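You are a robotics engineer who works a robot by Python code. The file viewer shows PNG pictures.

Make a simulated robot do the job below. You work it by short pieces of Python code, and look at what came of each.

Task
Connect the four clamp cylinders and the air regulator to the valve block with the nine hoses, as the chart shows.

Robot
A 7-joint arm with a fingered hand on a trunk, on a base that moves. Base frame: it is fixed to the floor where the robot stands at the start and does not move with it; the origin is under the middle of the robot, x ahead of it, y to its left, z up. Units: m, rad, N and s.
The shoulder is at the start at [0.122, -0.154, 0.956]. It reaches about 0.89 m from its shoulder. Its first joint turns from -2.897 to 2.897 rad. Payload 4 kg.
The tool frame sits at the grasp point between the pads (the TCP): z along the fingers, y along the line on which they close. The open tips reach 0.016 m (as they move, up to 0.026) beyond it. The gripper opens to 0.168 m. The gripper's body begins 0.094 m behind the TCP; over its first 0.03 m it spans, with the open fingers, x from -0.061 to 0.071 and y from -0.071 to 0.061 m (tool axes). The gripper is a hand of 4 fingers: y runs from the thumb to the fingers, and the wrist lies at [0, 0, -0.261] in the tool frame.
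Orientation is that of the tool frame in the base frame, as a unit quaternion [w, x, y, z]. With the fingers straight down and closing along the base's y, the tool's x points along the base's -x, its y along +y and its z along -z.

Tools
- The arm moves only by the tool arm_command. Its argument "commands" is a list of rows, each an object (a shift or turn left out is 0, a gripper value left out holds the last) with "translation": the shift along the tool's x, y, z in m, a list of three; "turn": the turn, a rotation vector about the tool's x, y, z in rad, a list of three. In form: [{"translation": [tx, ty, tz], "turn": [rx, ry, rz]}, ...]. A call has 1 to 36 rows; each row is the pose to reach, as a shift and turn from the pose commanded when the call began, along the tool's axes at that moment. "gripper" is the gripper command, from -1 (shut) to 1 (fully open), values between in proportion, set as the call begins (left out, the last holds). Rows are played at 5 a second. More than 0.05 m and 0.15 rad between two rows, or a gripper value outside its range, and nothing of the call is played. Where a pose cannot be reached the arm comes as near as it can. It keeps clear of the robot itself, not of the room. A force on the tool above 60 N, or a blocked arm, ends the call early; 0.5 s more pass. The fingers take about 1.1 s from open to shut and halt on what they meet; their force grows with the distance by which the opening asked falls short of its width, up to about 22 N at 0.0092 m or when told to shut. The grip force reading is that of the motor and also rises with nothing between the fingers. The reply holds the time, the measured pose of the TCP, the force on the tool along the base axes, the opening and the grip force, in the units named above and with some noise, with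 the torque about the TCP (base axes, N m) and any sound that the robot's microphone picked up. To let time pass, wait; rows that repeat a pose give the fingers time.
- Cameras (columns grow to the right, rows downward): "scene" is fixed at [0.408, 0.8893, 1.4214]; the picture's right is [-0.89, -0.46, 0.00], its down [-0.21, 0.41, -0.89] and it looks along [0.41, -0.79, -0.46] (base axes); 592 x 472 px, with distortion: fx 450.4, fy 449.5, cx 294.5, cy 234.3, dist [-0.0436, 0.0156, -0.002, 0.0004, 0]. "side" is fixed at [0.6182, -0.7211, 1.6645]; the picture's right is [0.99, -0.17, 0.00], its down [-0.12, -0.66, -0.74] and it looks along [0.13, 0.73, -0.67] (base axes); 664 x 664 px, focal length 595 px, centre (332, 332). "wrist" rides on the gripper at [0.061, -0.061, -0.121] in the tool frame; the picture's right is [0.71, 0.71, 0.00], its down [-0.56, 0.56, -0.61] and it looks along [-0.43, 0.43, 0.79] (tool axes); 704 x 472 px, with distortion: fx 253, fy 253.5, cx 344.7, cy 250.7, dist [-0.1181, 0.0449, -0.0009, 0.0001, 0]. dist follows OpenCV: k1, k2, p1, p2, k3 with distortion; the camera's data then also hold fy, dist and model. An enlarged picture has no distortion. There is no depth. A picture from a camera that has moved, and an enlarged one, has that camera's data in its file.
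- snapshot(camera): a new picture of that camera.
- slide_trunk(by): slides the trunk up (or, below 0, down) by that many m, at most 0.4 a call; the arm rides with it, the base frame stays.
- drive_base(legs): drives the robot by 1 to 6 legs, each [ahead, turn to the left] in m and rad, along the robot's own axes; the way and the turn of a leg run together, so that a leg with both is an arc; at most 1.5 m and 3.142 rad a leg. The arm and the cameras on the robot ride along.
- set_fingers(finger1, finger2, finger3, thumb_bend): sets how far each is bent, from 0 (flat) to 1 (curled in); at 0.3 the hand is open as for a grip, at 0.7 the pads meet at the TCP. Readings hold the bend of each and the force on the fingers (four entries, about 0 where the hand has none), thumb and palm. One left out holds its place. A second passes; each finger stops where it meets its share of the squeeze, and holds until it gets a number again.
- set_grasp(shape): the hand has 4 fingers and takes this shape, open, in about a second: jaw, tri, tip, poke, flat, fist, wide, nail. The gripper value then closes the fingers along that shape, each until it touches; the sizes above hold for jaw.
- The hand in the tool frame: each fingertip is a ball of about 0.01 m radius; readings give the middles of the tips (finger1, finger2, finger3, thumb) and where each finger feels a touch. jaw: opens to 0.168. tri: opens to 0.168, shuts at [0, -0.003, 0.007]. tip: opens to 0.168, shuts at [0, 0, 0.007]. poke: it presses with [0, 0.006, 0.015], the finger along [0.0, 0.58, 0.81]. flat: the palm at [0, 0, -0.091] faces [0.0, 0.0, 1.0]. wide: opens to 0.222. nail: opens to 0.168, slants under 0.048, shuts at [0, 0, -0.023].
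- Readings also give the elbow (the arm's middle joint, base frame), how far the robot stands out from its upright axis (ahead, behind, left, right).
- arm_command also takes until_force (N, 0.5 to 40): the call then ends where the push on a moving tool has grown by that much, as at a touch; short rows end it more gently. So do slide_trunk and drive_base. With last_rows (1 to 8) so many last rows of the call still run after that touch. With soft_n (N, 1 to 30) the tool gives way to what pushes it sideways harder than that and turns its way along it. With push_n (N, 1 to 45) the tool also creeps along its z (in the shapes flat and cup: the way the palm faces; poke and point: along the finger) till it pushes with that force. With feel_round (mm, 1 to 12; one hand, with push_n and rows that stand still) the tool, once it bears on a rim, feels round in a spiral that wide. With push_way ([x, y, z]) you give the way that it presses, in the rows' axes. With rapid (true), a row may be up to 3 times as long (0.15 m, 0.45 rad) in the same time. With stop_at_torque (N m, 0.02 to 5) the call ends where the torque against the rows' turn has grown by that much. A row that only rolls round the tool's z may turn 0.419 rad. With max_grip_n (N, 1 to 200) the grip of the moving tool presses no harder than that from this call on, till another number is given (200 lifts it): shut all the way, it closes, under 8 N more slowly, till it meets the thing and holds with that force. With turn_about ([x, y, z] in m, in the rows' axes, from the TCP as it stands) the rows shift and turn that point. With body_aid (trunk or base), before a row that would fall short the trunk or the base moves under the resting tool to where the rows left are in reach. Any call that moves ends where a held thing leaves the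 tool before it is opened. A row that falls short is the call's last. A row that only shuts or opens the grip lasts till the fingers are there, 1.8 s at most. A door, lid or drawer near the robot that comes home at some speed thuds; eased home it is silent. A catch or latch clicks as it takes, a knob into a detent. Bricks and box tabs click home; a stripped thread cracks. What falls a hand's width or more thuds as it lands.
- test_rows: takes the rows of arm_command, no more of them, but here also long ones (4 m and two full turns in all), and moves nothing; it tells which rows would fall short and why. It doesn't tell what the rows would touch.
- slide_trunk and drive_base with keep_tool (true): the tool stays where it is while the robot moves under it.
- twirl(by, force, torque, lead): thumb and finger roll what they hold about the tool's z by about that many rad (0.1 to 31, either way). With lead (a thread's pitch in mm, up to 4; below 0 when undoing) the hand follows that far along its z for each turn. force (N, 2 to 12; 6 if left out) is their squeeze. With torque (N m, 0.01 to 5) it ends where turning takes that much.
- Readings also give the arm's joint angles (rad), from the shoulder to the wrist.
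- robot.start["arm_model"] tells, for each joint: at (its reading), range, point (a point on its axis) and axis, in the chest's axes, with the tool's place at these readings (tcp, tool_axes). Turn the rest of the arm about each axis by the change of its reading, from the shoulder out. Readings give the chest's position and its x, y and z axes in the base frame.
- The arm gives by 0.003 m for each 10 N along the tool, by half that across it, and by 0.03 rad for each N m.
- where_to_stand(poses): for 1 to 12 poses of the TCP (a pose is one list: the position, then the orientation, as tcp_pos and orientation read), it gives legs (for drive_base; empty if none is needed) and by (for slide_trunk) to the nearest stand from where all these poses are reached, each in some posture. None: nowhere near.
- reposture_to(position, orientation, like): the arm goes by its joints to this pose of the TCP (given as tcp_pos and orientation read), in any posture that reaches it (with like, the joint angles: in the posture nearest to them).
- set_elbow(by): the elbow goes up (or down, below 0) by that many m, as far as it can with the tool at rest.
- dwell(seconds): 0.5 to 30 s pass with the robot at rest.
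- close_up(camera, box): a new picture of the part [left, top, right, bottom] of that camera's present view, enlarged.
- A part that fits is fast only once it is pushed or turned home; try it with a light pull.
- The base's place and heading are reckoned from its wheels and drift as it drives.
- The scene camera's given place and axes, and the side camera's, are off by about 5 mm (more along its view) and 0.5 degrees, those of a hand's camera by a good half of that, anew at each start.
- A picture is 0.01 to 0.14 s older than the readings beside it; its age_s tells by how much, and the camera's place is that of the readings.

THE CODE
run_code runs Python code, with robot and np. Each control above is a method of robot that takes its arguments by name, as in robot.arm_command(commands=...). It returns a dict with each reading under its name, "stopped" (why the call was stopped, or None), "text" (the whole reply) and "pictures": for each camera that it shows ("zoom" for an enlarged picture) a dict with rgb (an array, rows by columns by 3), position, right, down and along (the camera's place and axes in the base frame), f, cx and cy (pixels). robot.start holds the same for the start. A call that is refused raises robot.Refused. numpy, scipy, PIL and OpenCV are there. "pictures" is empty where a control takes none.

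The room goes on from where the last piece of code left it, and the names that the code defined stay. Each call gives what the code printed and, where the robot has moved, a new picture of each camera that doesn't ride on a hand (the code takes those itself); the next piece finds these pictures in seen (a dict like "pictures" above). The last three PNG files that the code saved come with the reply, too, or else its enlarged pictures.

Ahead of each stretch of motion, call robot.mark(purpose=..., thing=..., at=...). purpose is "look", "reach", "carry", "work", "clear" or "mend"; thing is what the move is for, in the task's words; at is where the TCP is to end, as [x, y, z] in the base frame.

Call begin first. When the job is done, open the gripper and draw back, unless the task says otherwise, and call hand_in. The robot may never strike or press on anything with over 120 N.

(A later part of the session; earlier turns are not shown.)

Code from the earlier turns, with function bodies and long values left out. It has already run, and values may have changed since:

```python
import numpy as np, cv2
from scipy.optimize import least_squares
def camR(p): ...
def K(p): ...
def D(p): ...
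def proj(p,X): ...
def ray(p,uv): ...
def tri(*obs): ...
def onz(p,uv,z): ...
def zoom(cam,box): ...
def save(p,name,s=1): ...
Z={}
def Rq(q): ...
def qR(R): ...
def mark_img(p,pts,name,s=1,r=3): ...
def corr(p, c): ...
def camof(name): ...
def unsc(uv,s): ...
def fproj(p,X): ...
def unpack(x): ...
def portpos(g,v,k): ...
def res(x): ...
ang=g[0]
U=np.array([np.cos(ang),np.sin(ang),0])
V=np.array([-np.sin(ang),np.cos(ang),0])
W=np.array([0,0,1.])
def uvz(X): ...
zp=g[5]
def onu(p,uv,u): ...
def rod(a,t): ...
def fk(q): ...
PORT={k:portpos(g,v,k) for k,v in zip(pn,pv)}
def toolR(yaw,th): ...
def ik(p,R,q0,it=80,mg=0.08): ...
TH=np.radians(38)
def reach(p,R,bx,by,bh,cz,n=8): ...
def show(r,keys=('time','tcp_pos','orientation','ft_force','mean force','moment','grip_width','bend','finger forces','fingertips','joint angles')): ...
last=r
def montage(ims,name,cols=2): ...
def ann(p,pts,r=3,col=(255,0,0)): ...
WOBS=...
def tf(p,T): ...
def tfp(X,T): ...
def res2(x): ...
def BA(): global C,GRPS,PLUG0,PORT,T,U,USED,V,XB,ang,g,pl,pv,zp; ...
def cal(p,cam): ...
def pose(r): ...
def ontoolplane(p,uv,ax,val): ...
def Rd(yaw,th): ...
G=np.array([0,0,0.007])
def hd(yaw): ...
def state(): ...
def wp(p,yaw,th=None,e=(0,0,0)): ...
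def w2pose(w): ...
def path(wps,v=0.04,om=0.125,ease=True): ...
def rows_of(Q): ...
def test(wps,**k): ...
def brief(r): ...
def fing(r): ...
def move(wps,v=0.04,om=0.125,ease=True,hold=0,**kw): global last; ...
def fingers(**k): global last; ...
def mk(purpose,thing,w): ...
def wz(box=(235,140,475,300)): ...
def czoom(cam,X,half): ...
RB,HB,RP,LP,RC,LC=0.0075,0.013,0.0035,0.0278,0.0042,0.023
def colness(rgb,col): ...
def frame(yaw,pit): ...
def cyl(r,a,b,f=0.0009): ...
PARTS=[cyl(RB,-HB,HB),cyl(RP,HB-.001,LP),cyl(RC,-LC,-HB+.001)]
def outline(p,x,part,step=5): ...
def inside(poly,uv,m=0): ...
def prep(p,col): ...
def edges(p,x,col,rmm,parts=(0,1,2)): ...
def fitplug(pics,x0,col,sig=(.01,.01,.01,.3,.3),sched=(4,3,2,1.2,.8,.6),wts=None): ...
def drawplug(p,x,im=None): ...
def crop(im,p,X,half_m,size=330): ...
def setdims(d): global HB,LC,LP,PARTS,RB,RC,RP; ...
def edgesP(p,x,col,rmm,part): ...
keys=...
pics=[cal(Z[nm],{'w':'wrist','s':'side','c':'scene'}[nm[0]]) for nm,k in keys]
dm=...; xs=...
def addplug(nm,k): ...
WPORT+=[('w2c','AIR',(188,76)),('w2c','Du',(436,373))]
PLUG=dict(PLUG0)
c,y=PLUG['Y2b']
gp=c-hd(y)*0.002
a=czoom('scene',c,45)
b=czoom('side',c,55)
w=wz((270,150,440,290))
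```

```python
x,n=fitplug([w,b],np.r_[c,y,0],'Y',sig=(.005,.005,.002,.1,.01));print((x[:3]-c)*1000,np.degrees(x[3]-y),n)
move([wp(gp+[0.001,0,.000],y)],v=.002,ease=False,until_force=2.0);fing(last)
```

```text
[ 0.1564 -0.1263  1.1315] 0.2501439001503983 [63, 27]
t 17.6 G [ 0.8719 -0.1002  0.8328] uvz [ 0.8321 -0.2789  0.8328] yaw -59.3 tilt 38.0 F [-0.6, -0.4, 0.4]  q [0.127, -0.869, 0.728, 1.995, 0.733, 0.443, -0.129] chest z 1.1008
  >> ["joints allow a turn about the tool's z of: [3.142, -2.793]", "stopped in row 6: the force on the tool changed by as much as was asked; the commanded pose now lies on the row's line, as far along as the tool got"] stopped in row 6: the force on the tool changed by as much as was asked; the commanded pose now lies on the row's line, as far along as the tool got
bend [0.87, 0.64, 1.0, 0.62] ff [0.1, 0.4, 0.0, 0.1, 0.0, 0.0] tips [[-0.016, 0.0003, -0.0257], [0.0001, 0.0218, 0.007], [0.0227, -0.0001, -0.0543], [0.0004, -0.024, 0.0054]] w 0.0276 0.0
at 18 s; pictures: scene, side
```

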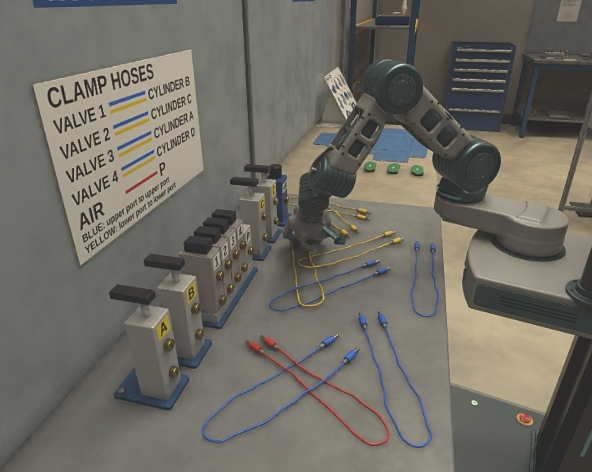

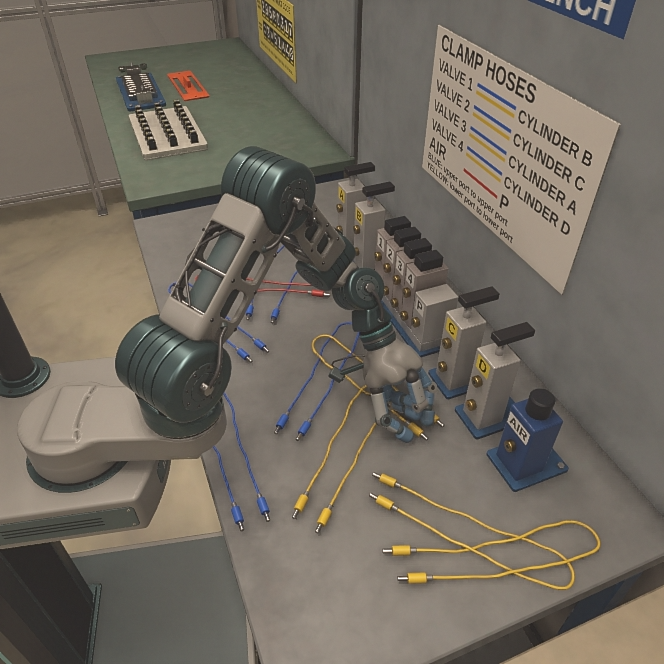

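```python
fingers(finger2=0.71,thumb_bend=0.71);print(last['text'])
b=czoom('side',c,55);w=wz((270,150,440,290))
montage([b,w],'b.png')
x,n=fitplug([w,b],np.r_[c,y,0],'Y',sig=(.005,.005,.002,.1,.1));print((x[:3]-c)*1000,np.degrees([x[3]-y,x[4]]),n)
```

```text
bend [0.87, 0.7, 1.0, 0.68] ff [0.0, 3.0, 0.0, 0.0, 7.4, 0.0] tips [[-0.016, 0.0003, -0.0257], [0.0001, 0.0076, 0.0061], [0.0227, -0.0001, -0.0543], [0.0007, -0.0176, 0.0089]] w 0.027 5.1
time: 19.2
tcp_pos: [0.8693, -0.096, 0.8391]
orientation: [0.284, 0.469, 0.82, -0.162]
ft_force: [1.0, 0.7, 4.5]
mean force: [-0.82, -0.36, 2.97]
moment: [-0.04, 0.06, -0.03]
grip_width: 0.027
finger_force: 5.1
shape: fingers
bend: [0.87, 0.7, 1.0, 0.68]
finger forces: [0.0, 3.0, 0.0, 0.0, 7.4, 0.0]
fingertips: [[-0.016, 0.0003, -0.0257], [0.0001, 0.0076, 0.0061], [0.0227, -0.0001, -0.0543], [0.0007, -0.0176, 0.0089]]
touch: [-, [0.0024, 0.0014, 0.0098], -, [0.0044, -0.0143, 0.016]]
joint angles: [0.124, -0.867, 0.726, 1.993, 0.737, 0.447, -0.124]
elbow: [0.6459, -0.0138, 1.275]
trunk travel left (down, up): [-0.585, 0.005]
robot x, y, heading: [0.2732, -0.1271, -0.014]
stands out: [0.639, 0.258, 0.267, 0.267]
chest position: [0.2744, -0.124, 1.1009]
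chest axes: [[0.9999, -0.0138, 0.0002], [0.0138, 0.9999, -0.0001], [-0.0002, 0.0001, 1.0]]
[-1.8185 -0.8971  0.5288] [ 2.9384 -0.665 ] [50, 47]
at 19 s; pictures: scene, side, b.png
```

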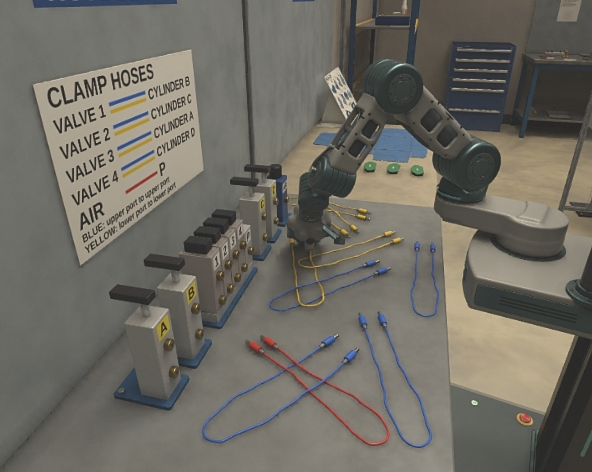

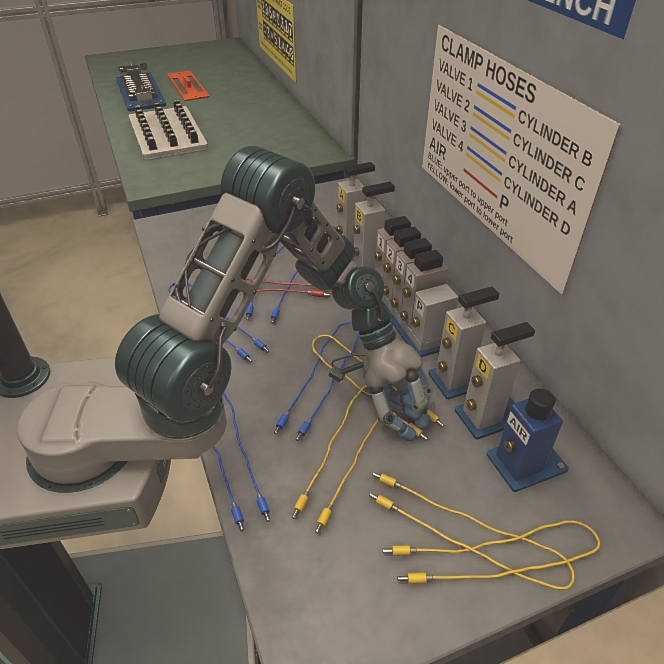

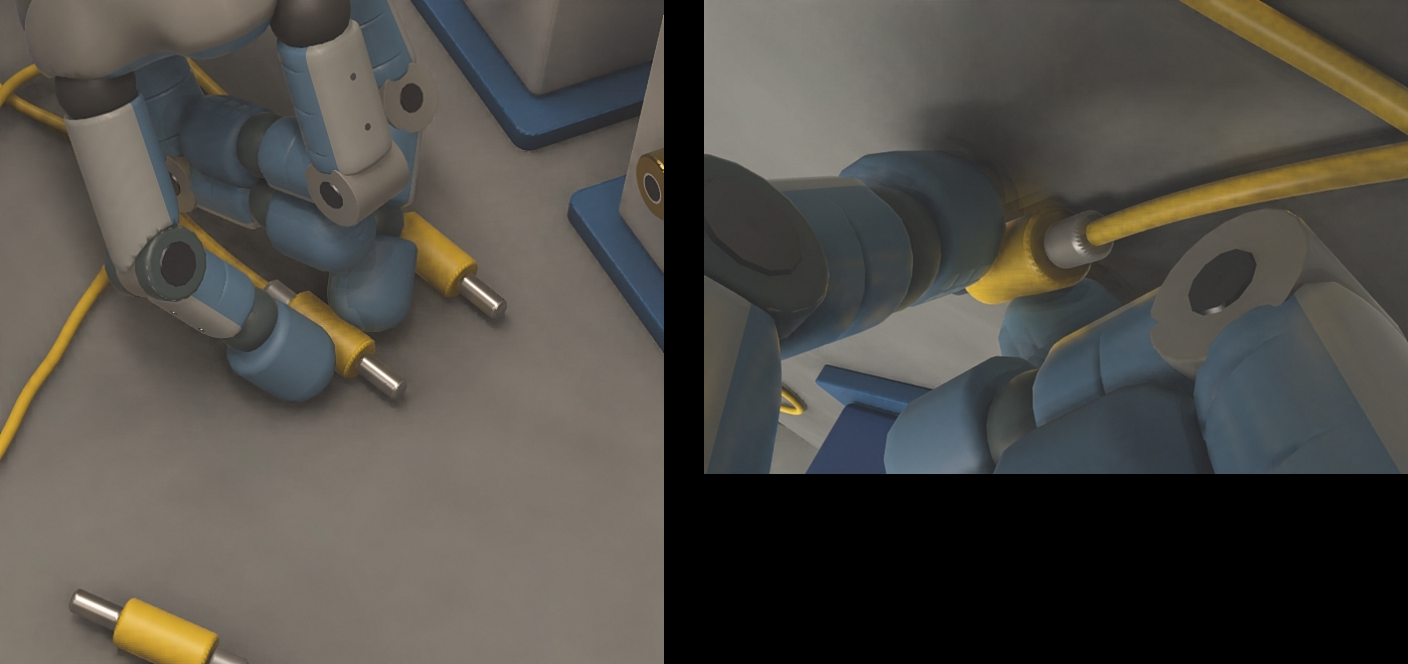

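```python
def fing(r): print('bend',r['bend'],'ff',r['finger forces'],'tips',r['fingertips'][1],r['fingertips'][3],'touch',r.get('touch'),r['finger_force'])
fingers(finger2=0.76,thumb_bend=0.76);brief(last)
mk('carry','yellow hose plug',wp(PORT['4l']-U*.04,ang))
st=state();move([wp(st[:3]+[0,0,.025],st[3])],v=.008);fing(last)
b=czoom('side',state()[:3],45);w=wz((280,170,420,280))
x,n=fitplug([w,b],np.r_[x[:3]+[0,0,.025],x[3],0],'Y',sig=(.005,.005,.005,.1,.2));tp,tR=pose(last);print(tR.T@(x[:3]-tp),x[:3]-state()[:3],np.degrees([x[3]-state()[3],x[4]]),n)
montage([drawplug(b,x),drawplug(w,x)],'b.png')
```

```text
bend [0.87, 0.7, 1.0, 0.69] ff [0.1, 9.4, 0.0, 0.0, 13.3, 0.0] tips [-0.0003, 0.0088, 0.0063] [0.0003, -0.0147, 0.0088] touch [None, [0.0019, 0.0034, 0.0101], None, [0.0034, -0.0109, 0.0136]] 11.5
t 20.3 G [ 0.8716 -0.1002  0.8348] uvz [ 0.8319 -0.2787  0.8348] yaw -59.8 tilt 38.3 F [-3.0, -0.5, 5.1] [-1.51, 0.03, 4.82] q [0.124, -0.867, 0.724, 1.995, 0.737, 0.45, -0.124] chest z 1.1006
  >> ['touch: [-, [0.0019, 0.0034, 0.0101], -, [0.0034, -0.0109, 0.0136]]'] None
t 21.7 G [ 0.872  -0.1008  0.8573] uvz [ 0.8321 -0.2794  0.8573] yaw -59.5 tilt 37.5 F [-0.4, 0.7, -1.7]  q [0.129, -0.869, 0.642, 2.016, 0.745, 0.49, -0.168] chest z 1.1006
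  >> ['touch: [-, [0.002, 0.0031, 0.0091], -, [0.002, -0.0085, 0.0112]]', "joints allow a turn about the tool's z of: [3.142, -2.793]"] None
bend [0.87, 0.7, 1.0, 0.7] ff [0.0, 9.4, 0.0, 0.1, 9.2, 0.0] tips [-0.0003, 0.0088, 0.0063] [0.0003, -0.0147, 0.0088] touch [None, [0.002, 0.0031, 0.0091], None, [0.002, -0.0085, 0.0112]] 9.7
[ 0.0065 -0.0025  0.0131] [-0.0029 -0.0001 -0.0088] [ 4.8443 -0.8231] [66, 22]
at 22 s; pictures: scene, side, b.png
```

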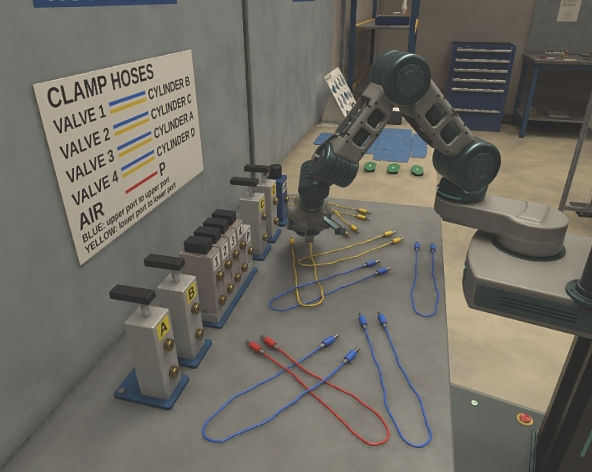

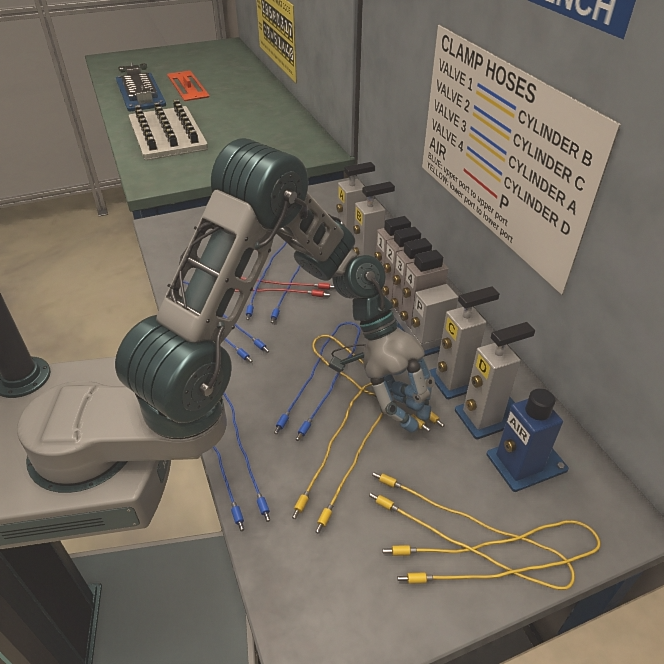

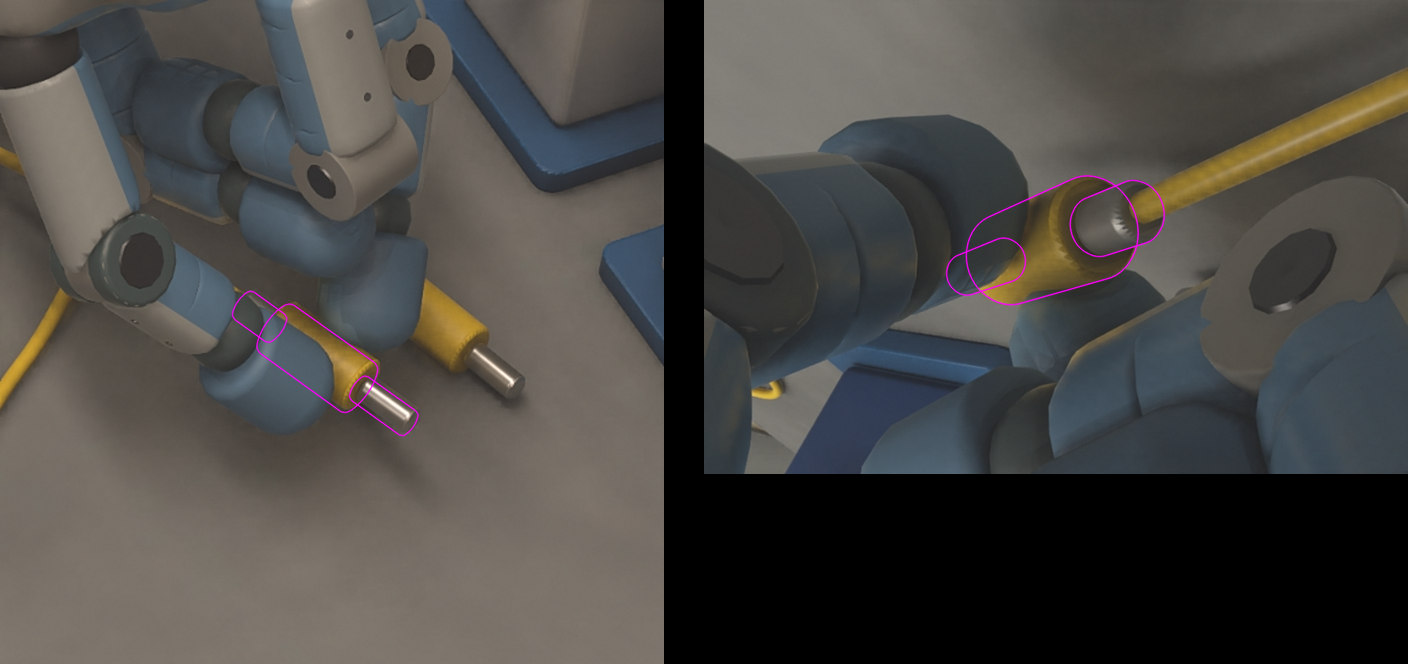

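```python
def sethold(x):
    global HP,HDIR
    tp,tR=pose(last);HP=tR.T@(x[:3]-tp);HDIR=tR.T@frame(x[3],x[4])[:,0]
def held():
    tp,tR=pose(last);d=tR@HDIR;return np.r_[tp+tR@HP,np.arctan2(d[1],d[0]),np.arcsin(d[2])]
def tipof(x): return x[:3]+frame(x[3],x[4])[:,0]*LP
def atport(k,gap,off=(0,0,0),thmin=33,thmax=45):
    # waypoint with the pin's tip 'gap' in front of the mouth, plug along the port's axis
    f=lambda v:(Rd(v[0],v[1])@HDIR-U)
    v=least_squares(f,[ang,TH]).x;v[1]=np.clip(v[1],np.radians(thmin),np.radians(thmax));R=Rd(*v)
    tip=PORT[k]-U*gap+np.array(off);tcp=tip-R@(HP+HDIR*LP);return wp(tcp+R@G,v[0],v[1])
sethold(x);tgt=atport('4l',.010);st=state();print(tgt,uvz(tgt[:3]))
wps=[wp(st[:3]+[-.01,.01,.04],st[3]+.1),wp(tgt[:3]-U*.05-V*.04+[0,0,.02],tgt[3]-.1),wp(tgt[:3]-U*.025,tgt[3],tgt[4]),tgt]
print(test(wps,v=.03,om=.11))
move(wps,v=.03,om=.11);fing(last)
def look3(X,hs=40,hc=36,box=(270,165,420,285)): return czoom('side',X,hs),czoom('scene',X,hc),wz(box)
b,a,w=look3(tipof(held()))
montage([drawplug(p,held(),ann(p,[PORT['4l'],PORT['3l'],PORT['P']])) for p in (b,a,w)],'b.png',3)
```

```text
[0.8725 0.1458 0.88   0.1244 0.6694 0.     0.     0.    ] [ 0.8837 -0.0383  0.88  ]
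(14, 'every row is in reach\nfingertips at the last pose, as now bent (base frame): [[0.865, 0.146, 0.914], [0.87, 0.155, 0.88], [0.816, 0.14, 0.914], [0.875, 0.132, 0.878]]')
t 25.1 G [0.8696 0.1478 0.8782] uvz [ 0.8814 -0.0357  0.8782] yaw 6.9 tilt 38.5 F [-0.2, 0.1, 0.3]  q [0.049, -1.079, 0.518, 2.098, 0.506, 0.056, -0.827] chest z 1.1007
  >> ["joints allow a turn about the tool's z of: [3.84, -2.094]", 'stopped in row 14: the held thing left the tool; the commanded pose is now the measured one'] stopped in row 14: the held thing left the tool; the commanded pose is now the measured one
bend [0.87, 0.72, 1.0, 0.7] ff [0.0, 0.0, 0.0, 0.0, 0.1, 0.0] tips [-0.0004, 0.0032, 0.0046] [-0.0005, -0.0099, 0.0073] touch None 0.0
at 25 s; pictures: scene, side
```

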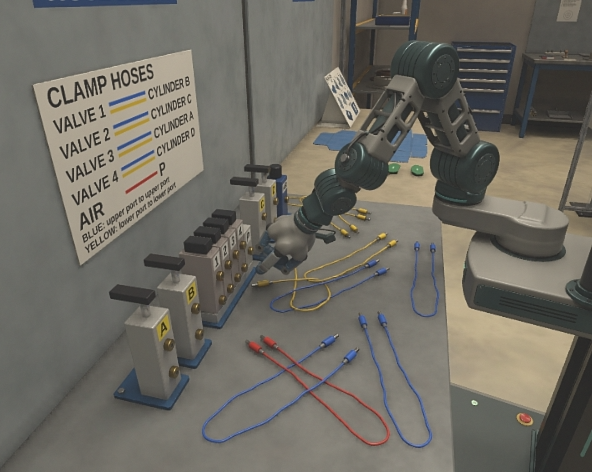

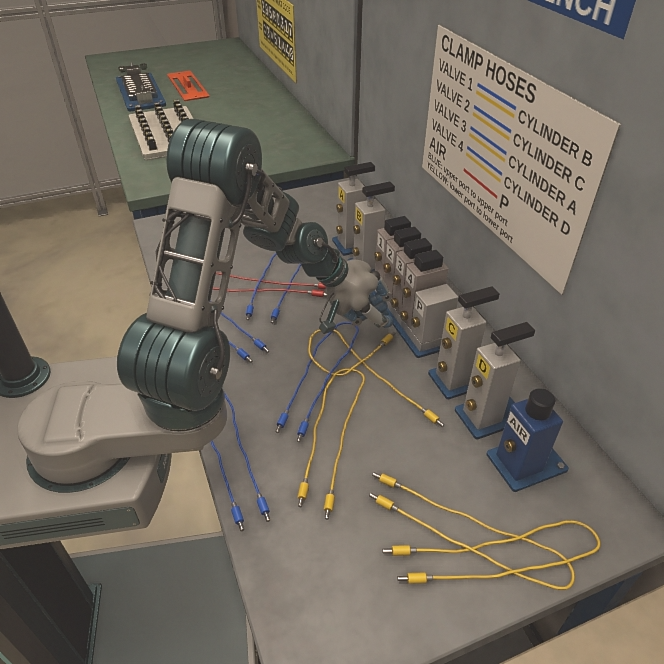

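```python
tp,tR=pose(last);tips=np.array(last['fingertips'])@tR.T+tp
b,a,w=look3(state()[:3],hs=36,hc=30)
montage([ann(p,tips) for p in (b,a,w)],'b.png',3)
save(czoom('side',np.array([.78,-.05,.82]),150),'a.png',1.4)
print(last['text'])
```

```text
time: 25.1
tcp_pos: [0.8653, 0.1473, 0.8837]
orientation: [0.329, -0.057, 0.942, 0.02]
ft_force: [-0.2, 0.1, 0.3]
moment: [0.04, 0.01, 0.02]
grip_width: 0.023
finger_force: 0.0
shape: fingers
bend: [0.87, 0.72, 1.0, 0.7]
finger forces: [0.0, 0.0, 0.0, 0.0, 0.1, 0.0]
fingertips: [[-0.016, 0.0003, -0.0257], [-0.0004, 0.0032, 0.0046], [0.0227, -0.0001, -0.0543], [-0.0005, -0.0099, 0.0073]]
joint angles: [0.049, -1.079, 0.518, 2.098, 0.506, 0.056, -0.827]
elbow: [0.5854, -0.0002, 1.3133]
joints allow a turn about the tool's z of: [3.84, -2.094]
trunk travel left (down, up): [-0.585, 0.005]
robot x, y, heading: [0.2732, -0.1271, -0.014]
stands out: [0.61, 0.258, 0.335, 0.267]
chest position: [0.2744, -0.1244, 1.1007]
chest axes: [[0.9999, -0.0138, -0.0001], [0.0138, 0.9999, -0.0002], [0.0001, 0.0002, 1.0]]
stopped in row 14: the held thing left the tool; the commanded pose is now the measured one
at 25 s; pictures: a.png
```

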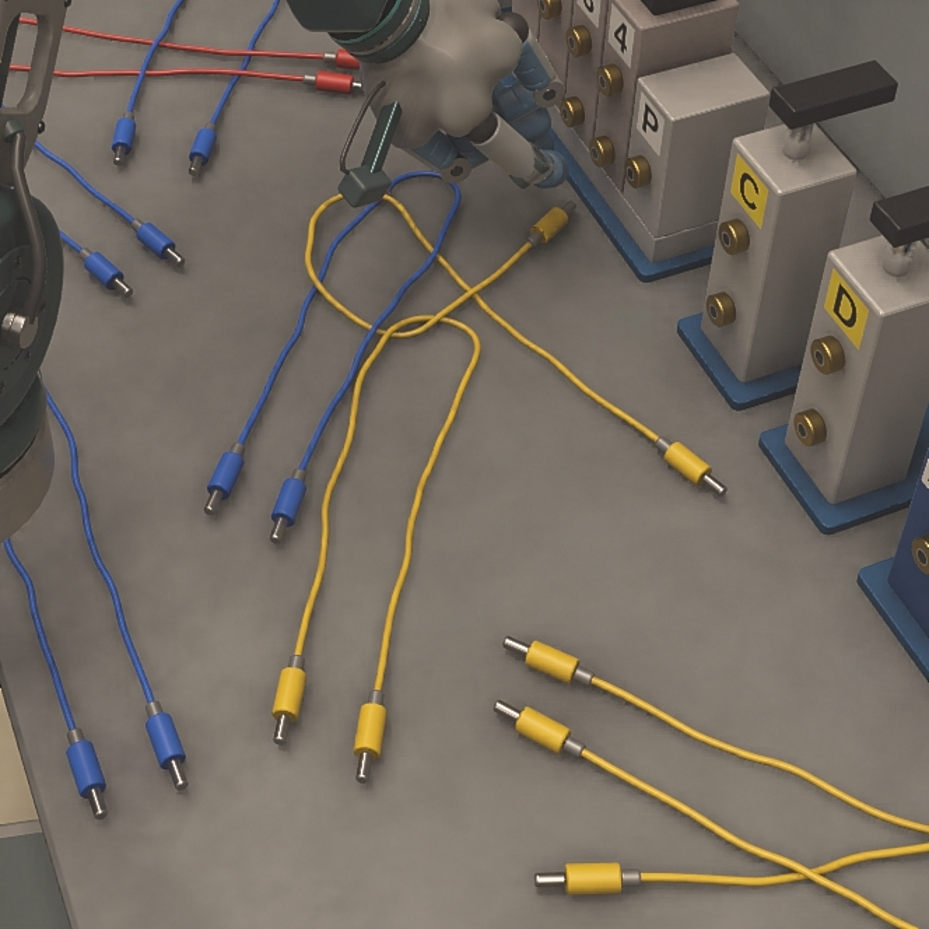

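```python
montage([ann(p,tips) for p in (b,a,w)],'pads.png',2)
```

```text
at 25 s; pictures: pads.png
```

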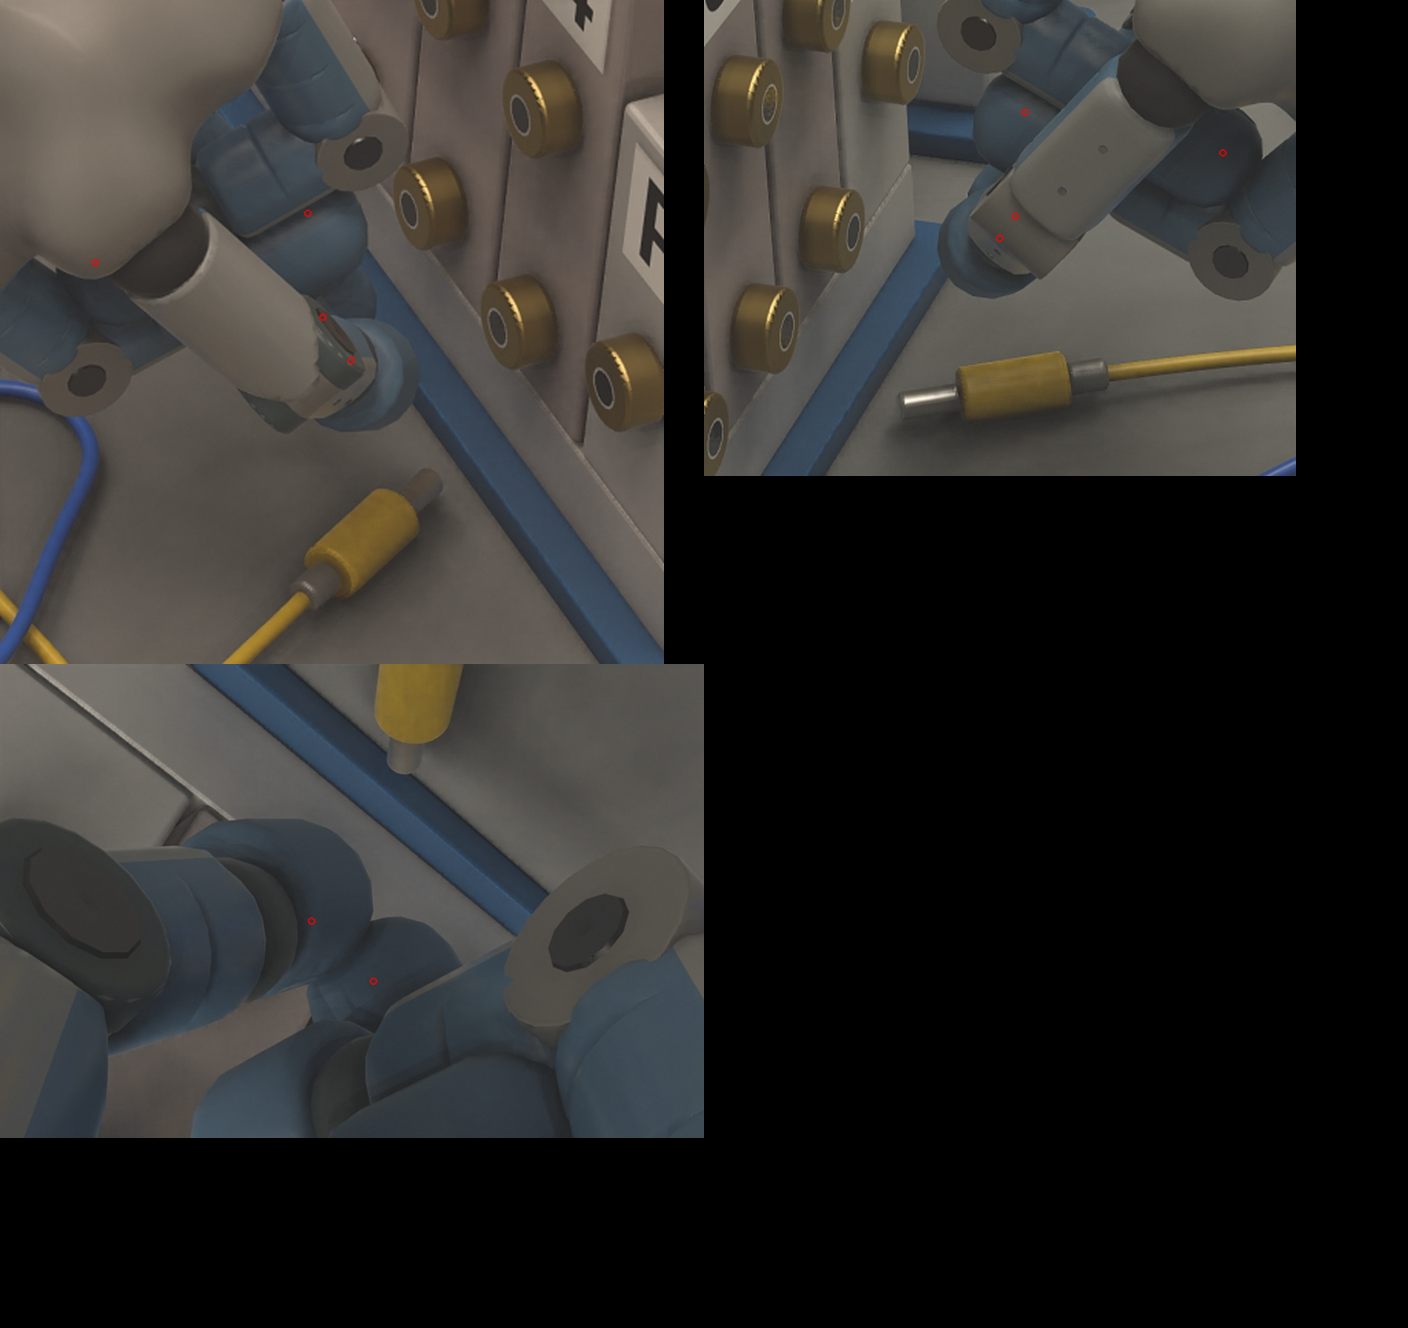

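```python
X,e=tri((b,(363,542)),(a,(310,385)));X2,_=tri((b,(430,483)),(a,(196,404)));print(X,e,uvz(X));d=X2-X
Z['w3a']=zoom('wrist',[310,105,410,195]);w=cal(Z['w3a'],'wrist')
x,n=fitplug([b,a],np.r_[X,np.arctan2(d[1],d[0]),0],'Y',sig=(.005,.005,.005,.1,.05));print(x,np.degrees(x[3:]),n)
x2,n=fitplug([w],x,'Y',sig=(.005,.005,.005,.1,.01));print(x2,np.degrees(x2[3:]),n)
x3,n=fitplug([w,a,b],x,'Y',sig=(.005,.005,.005,.1,.01));print(x3,np.degrees(x3[3:]),n)
PLUG['Y2b']=(np.array([x3[0],x3[1],zp]),x3[3])
Z['w3b']=zoom('wrist',[230,230,420,400])
montage([crop(drawplug(p,x3),p,x3[:3],.035,400) for p in (b,a,w)]+[ann(cal(Z['w3b'],'wrist'),np.array(list(PORT.values())))],'a.png',2)
print('plate edge',uvz(onz(b,(470,480),zp)))
```

```text
[0.8765 0.134  0.8269] [0.0001, 0.0001] [ 0.8852 -0.0507  0.8269]
[ 0.8763  0.1343  0.8264  0.7187 -0.0131] [41.1787 -0.7487] [84, 82]
[ 0.877   0.1352  0.8257  0.7194 -0.0079] [41.2169 -0.4538] [115]
[ 0.8763  0.1347  0.8263  0.7186 -0.0171] [41.1733 -0.9773] [109, 56, 80]
plate edge [ 0.9168 -0.041   0.8267]
at 25 s; pictures: a.png
```

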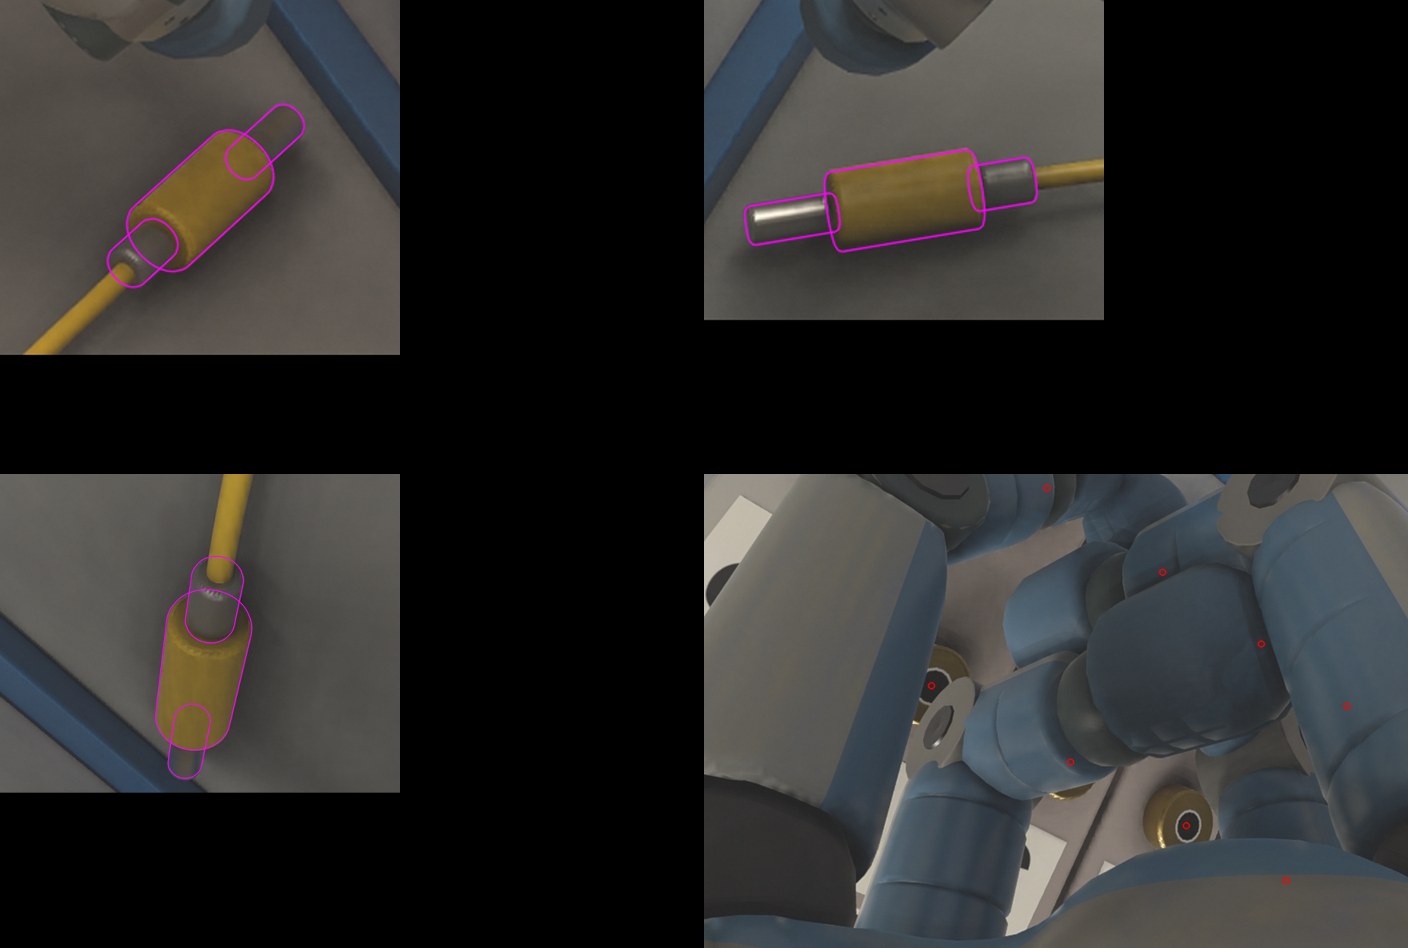

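```python
c,y=PLUG['Y2b'];gp=c-hd(y)*0.001
mk('mend','yellow hose plug',wp(gp+[0,0,.004],y))
fingers(finger2=0.635,thumb_bend=0.635)
move([wp(gp+[0,0,.035],y-.1),wp(gp+[0,0,.011],y)],v=.015,om=.12);fing(last)
move([wp(gp+[0,0,-.002],y)],v=.003,ease=False,until_force=5.0);fing(last)
b,a,w=look3(c)
montage([b,a,w],'a.png',3)
```

```text
bend [0.87, 0.64, 1.0, 0.63] ff [0.1, 0.0, 0.1, 0.1, 0.1, 0.0] tips [-0.0007, 0.022, 0.0058] [-0.0003, -0.0242, 0.0068] touch None 0.0
t 28.0 G [0.8748 0.1332 0.8379] uvz [ 0.8834 -0.0511  0.8379] yaw 41.2 tilt 38.1 F [0.3, -0.6, -0.3]  q [0.353, -1.033, 0.62, 2.082, -0.031, -0.222, -1.618] chest z 1.1007
  >> ["joints allow a turn about the tool's z of: [5.061, -1.396]"] None
bend [0.87, 0.63, 1.0, 0.63] ff [0.0, 0.1, 0.0, 0.0, 0.0, 0.0] tips [-0.0002, 0.0248, 0.0062] [-0.0003, -0.0242, 0.0068] touch None 0.1
t 29.6 G [0.8752 0.135  0.8312] uvz [ 0.8841 -0.0494  0.8312] yaw 41.1 tilt 38.0 F [-0.9, 0.1, 1.7]  q [0.349, -1.031, 0.641, 2.077, -0.031, -0.239, -1.618] chest z 1.1007
  >> ['touch: [-, [0.0053, 0.0252, 0.0176], -, -]', "joints allow a turn about the tool's z of: [5.061, -1.396]", "stopped in row 5: the force on the tool changed by as much as was asked; the commanded pose now lies on the row's line, as far along as the tool got"] stopped in row 5: the force on the tool changed by as much as was asked; the commanded pose now lies on the row's line, as far along as the tool got
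bend [0.87, 0.63, 1.0, 0.63] ff [0.0, 1.7, 0.1, 0.1, 0.1, 0.0] tips [-0.0002, 0.0248, 0.0062] [-0.0003, -0.0242, 0.0068] touch [None, [0.0053, 0.0252, 0.0176], None, None] 1.2
at 31 s; pictures: scene, side
```

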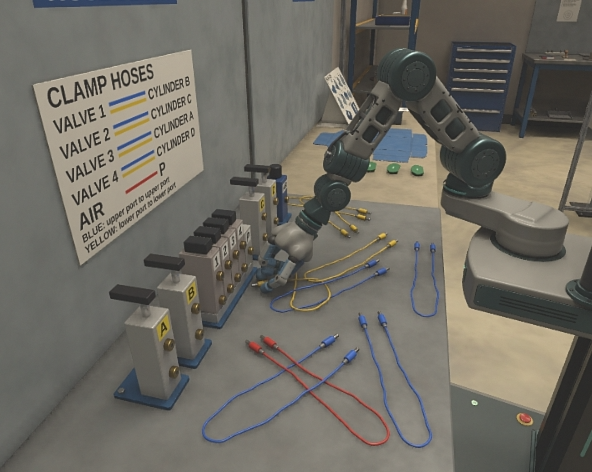

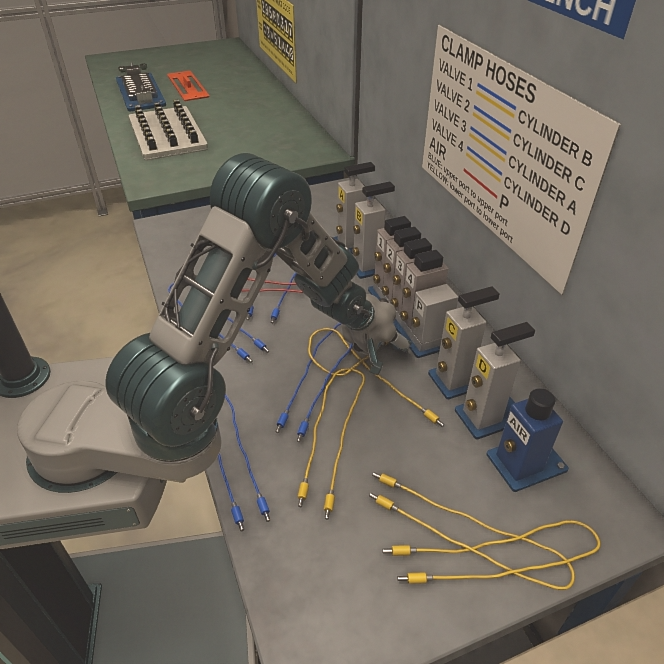

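```python
fingers(finger2=0.705,thumb_bend=0.705);brief(last)
def tipz():
    tp,tR=pose(last);t=np.array(last['fingertips'])@tR.T+tp;return ((t[[1,3],2]-zp)*1000).round(1)
print(tipz())
st=state();move([wp(st[:3]+[0,0,-.003],st[3],st[4])],v=.002,ease=False,hold=1);fing(last);print(tipz())
b,a,w=look3(c)
x,n=fitplug([w,a],np.r_[c,y,0],'Y',sig=(.005,.005,.002,.1,.05));print((x[:3]-c)*1000,np.degrees([x[3]-y,x[4]]),n)
montage([drawplug(p,x) for p in (a,w)],'a.png',2)
```

```text
bend [0.87, 0.66, 1.0, 0.7] ff [0.0, 7.4, 0.1, 0.0, 2.2, 0.0] tips [0.0001, 0.0167, 0.01] [-0.0003, -0.0092, 0.0074] touch [None, [0.0036, 0.0141, 0.0153], None, [0.0023, -0.0024, 0.01]] 4.8
t 32.1 G [0.8757 0.1341 0.8347] uvz [ 0.8844 -0.0505  0.8347] yaw 41.1 tilt 38.3 F [-1.6, 1.0, 6.3] [0.45, -0.76, 3.85] q [0.351, -1.033, 0.635, 2.08, -0.033, -0.241, -1.616] chest z 1.1008
  >> ['touch: [-, [0.0036, 0.0141, 0.0153], -, [0.0023, -0.0024, 0.01]]'] None
[5.6 7.8]
t 33.7 G [0.8748 0.1351 0.8345] uvz [ 0.8838 -0.0493  0.8345] yaw 41.3 tilt 38.4 F [-3.4, -1.4, 13.0]  q [0.354, -1.033, 0.637, 2.08, -0.04, -0.246, -1.62] chest z 1.0997
  >> ['touch: [-, [0.0038, 0.0125, 0.0189], -, [0.0026, -0.0042, 0.0104]]', "joints allow a turn about the tool's z of: [5.061, -1.396]"] None
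bend [0.87, 0.67, 1.0, 0.68] ff [0.0, 14.8, 0.0, 0.0, 6.4, 0.1] tips [-0.0002, 0.0131, 0.0103] [0.0001, -0.0114, 0.006] touch [None, [0.0038, 0.0125, 0.0189], None, [0.0026, -0.0042, 0.0104]] 10.8
[5.4 8.4]
[-0.3196  0.6334 -0.2515] [-8.2684  0.1345] [56, 33]
at 34 s; pictures: scene, side, a.png
```

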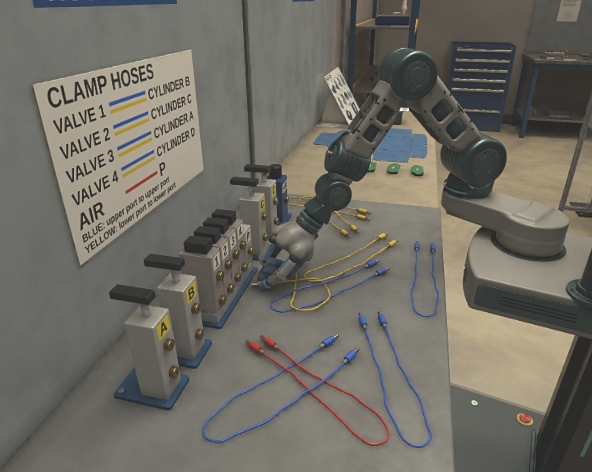

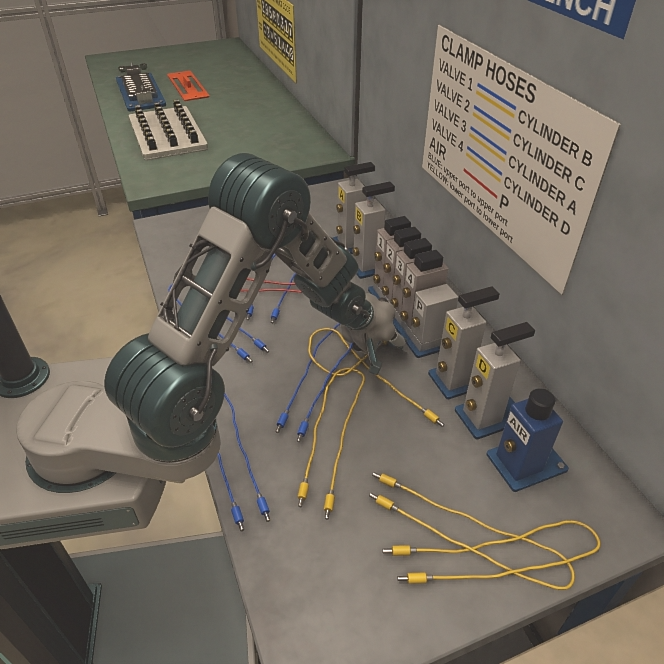

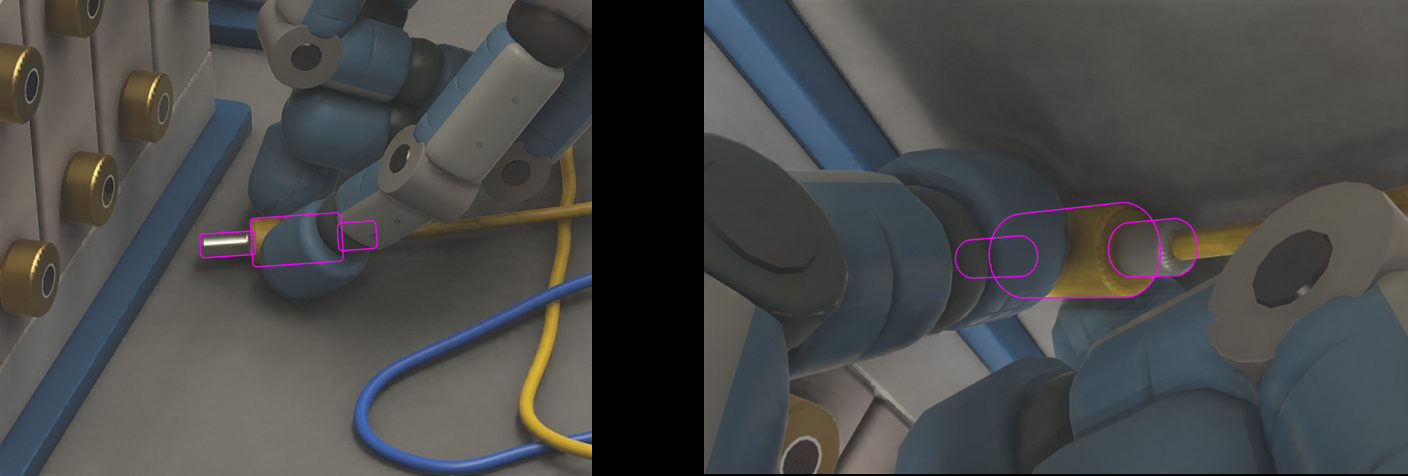

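```python
st=state();move([wp(st[:3]+[0,0,.0045],st[3],st[4])],v=.005,ease=False)
fingers(finger2=0.65,thumb_bend=0.65);brief(last);print(tipz())
b,a,w=look3(c)
x,n=fitplug([w,a],x,'Y',sig=(.005,.005,.002,.1,.05));print((x[:3]-c)*1000,np.degrees([x[3]-y,x[4]]),n)
def rel(x):
    st=state();d=hd(st[3]);l=np.cross(W,d);e=x[:3]-st[:3];return 'ahead/left/up mm',np.round([e@d*1e3,e@l*1e3,e[2]*1e3],1),'yaw',round(np.degrees((x[3]-st[3]+np.pi)%(2*np.pi)-np.pi),1),'pitch',round(np.degrees(x[4]),1)
print(rel(x))
```

```text
t 34.5 G [0.8751 0.1342 0.836 ] uvz [ 0.8838 -0.0502  0.836 ] yaw 41.2 tilt 38.2 F [-1.5, 0.0, 4.4]  q [0.353, -1.031, 0.63, 2.08, -0.035, -0.234, -1.618] chest z 1.1005
  >> ['touch: [-, [0.0042, 0.0117, 0.0183], -, [0.0024, -0.0049, 0.0116]]', "joints allow a turn about the tool's z of: [5.061, -1.396]"] None
bend [0.87, 0.66, 1.0, 0.65] ff [0.0, 2.5, 0.0, 0.0, 0.1, 0.0] tips [0.0003, 0.0156, 0.0104] [0.0002, -0.0185, 0.0058] touch [None, [0.006, 0.017, 0.0213], None, None] 1.1
t 36.2 G [0.8746 0.1349 0.8348] uvz [ 0.8836 -0.0495  0.8348] yaw 41.3 tilt 38.0 F [-0.9, 0.4, 3.0] [0.08, -0.59, 3.38] q [0.351, -1.031, 0.634, 2.08, -0.035, -0.234, -1.618] chest z 1.1007
  >> ['touch: [-, [0.006, 0.017, 0.0213], -, -]'] None
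[5.2 8.8]
[ 1.9101 -2.6077  0.0036] [-5.8289 -1.1259] [63, 37]
('ahead/left/up mm', array([ 0.9, -4.4, -8. ]), 'yaw', np.float64(-6.0), 'pitch', np.float64(-1.1))
at 36 s; pictures: scene, side, 120_zoom.png, 121_zoom.png, 122_zoom.png
```

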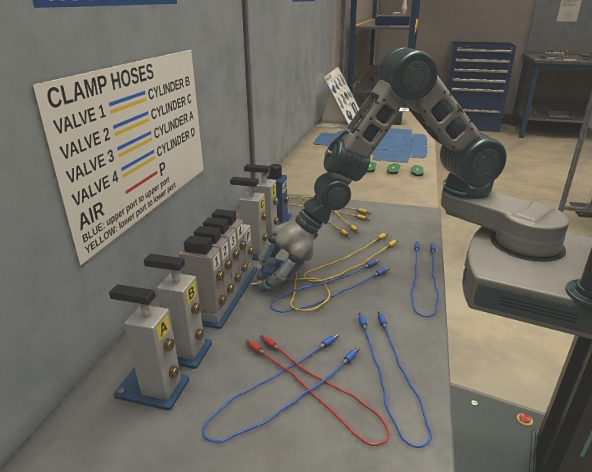

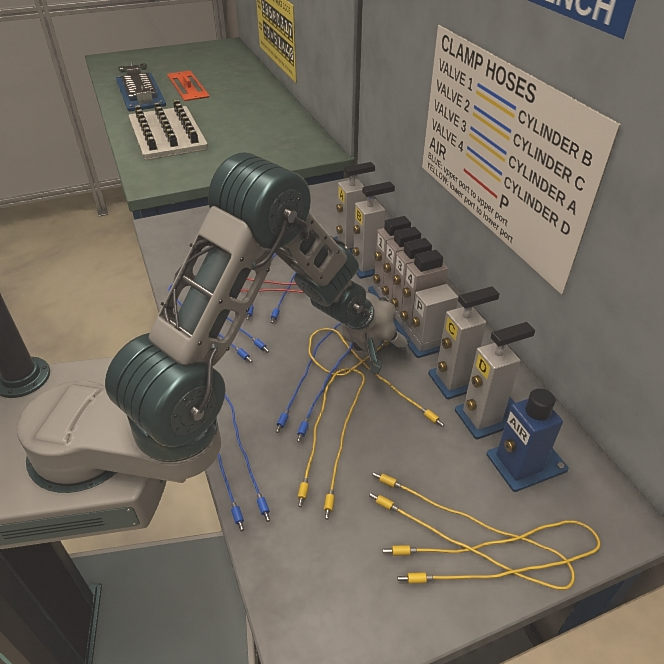

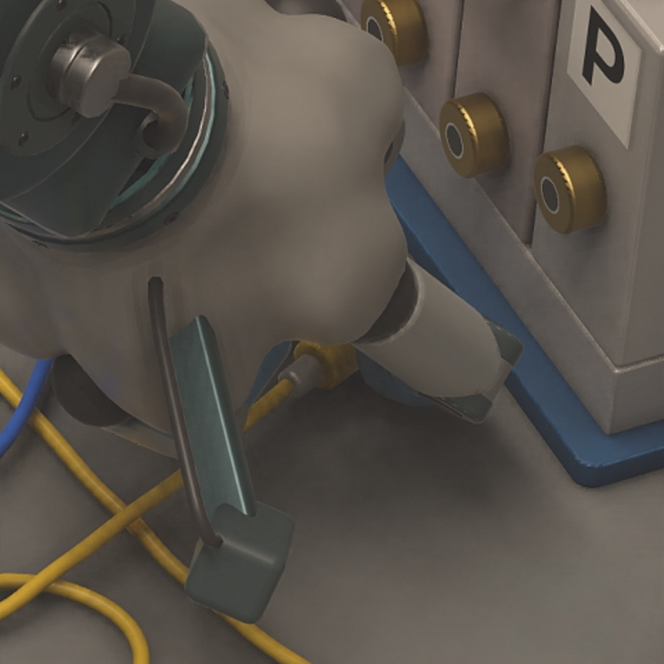

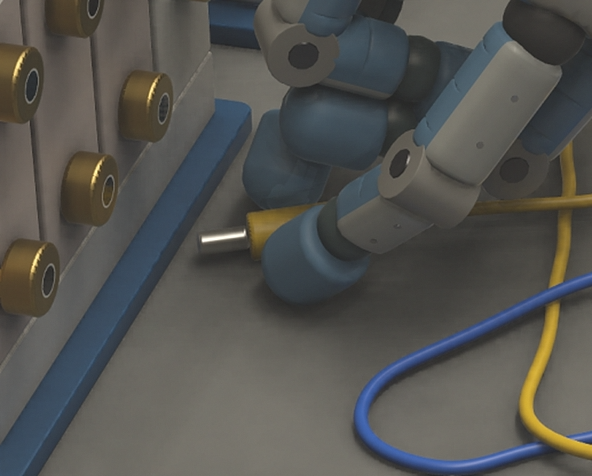

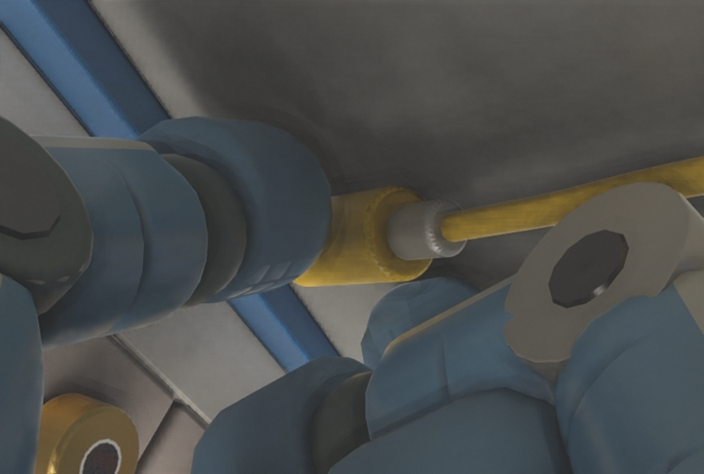

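```python
c,y=np.array([x[0],x[1],zp]),x[3];gp=c-hd(y)*.001
st=state()
move([wp(st[:3]+[0,0,.010],st[3]),wp([gp[0],gp[1],st[2]+.0003],y)],v=.003,ease=False);fing(last);print(tipz())
w=wz((270,165,420,285));a=czoom('scene',c,36)
x,n=fitplug([w,a],x,'Y',sig=(.005,.005,.002,.1,.05));print(rel(x),n);montage([drawplug(p,x) for p in (a,w)],'a.png',2)
```

```text
t 37.5 G [0.8784 0.1311 0.8345] uvz [ 0.8865 -0.0539  0.8345] yaw 35.3 tilt 37.8 F [-0.1, 1.3, 0.6]  q [0.305, -1.037, 0.623, 2.103, 0.066, -0.241, -1.477] chest z 1.1006
  >> ["joints allow a turn about the tool's z of: [4.887, -1.571]"] None
bend [0.87, 0.63, 1.0, 0.65] ff [0.1, 0.1, 0.1, 0.0, 0.0, 0.0] tips [-0.0005, 0.0241, 0.0094] [-0.0006, -0.0192, 0.0064] touch None 0.4
[6.1 8.6]
('ahead/left/up mm', array([ 1.1, -0.4, -7. ]), 'yaw', np.float64(2.3), 'pitch', np.float64(-2.7)) [49, 42]
at 38 s; pictures: scene, side, a.png
```

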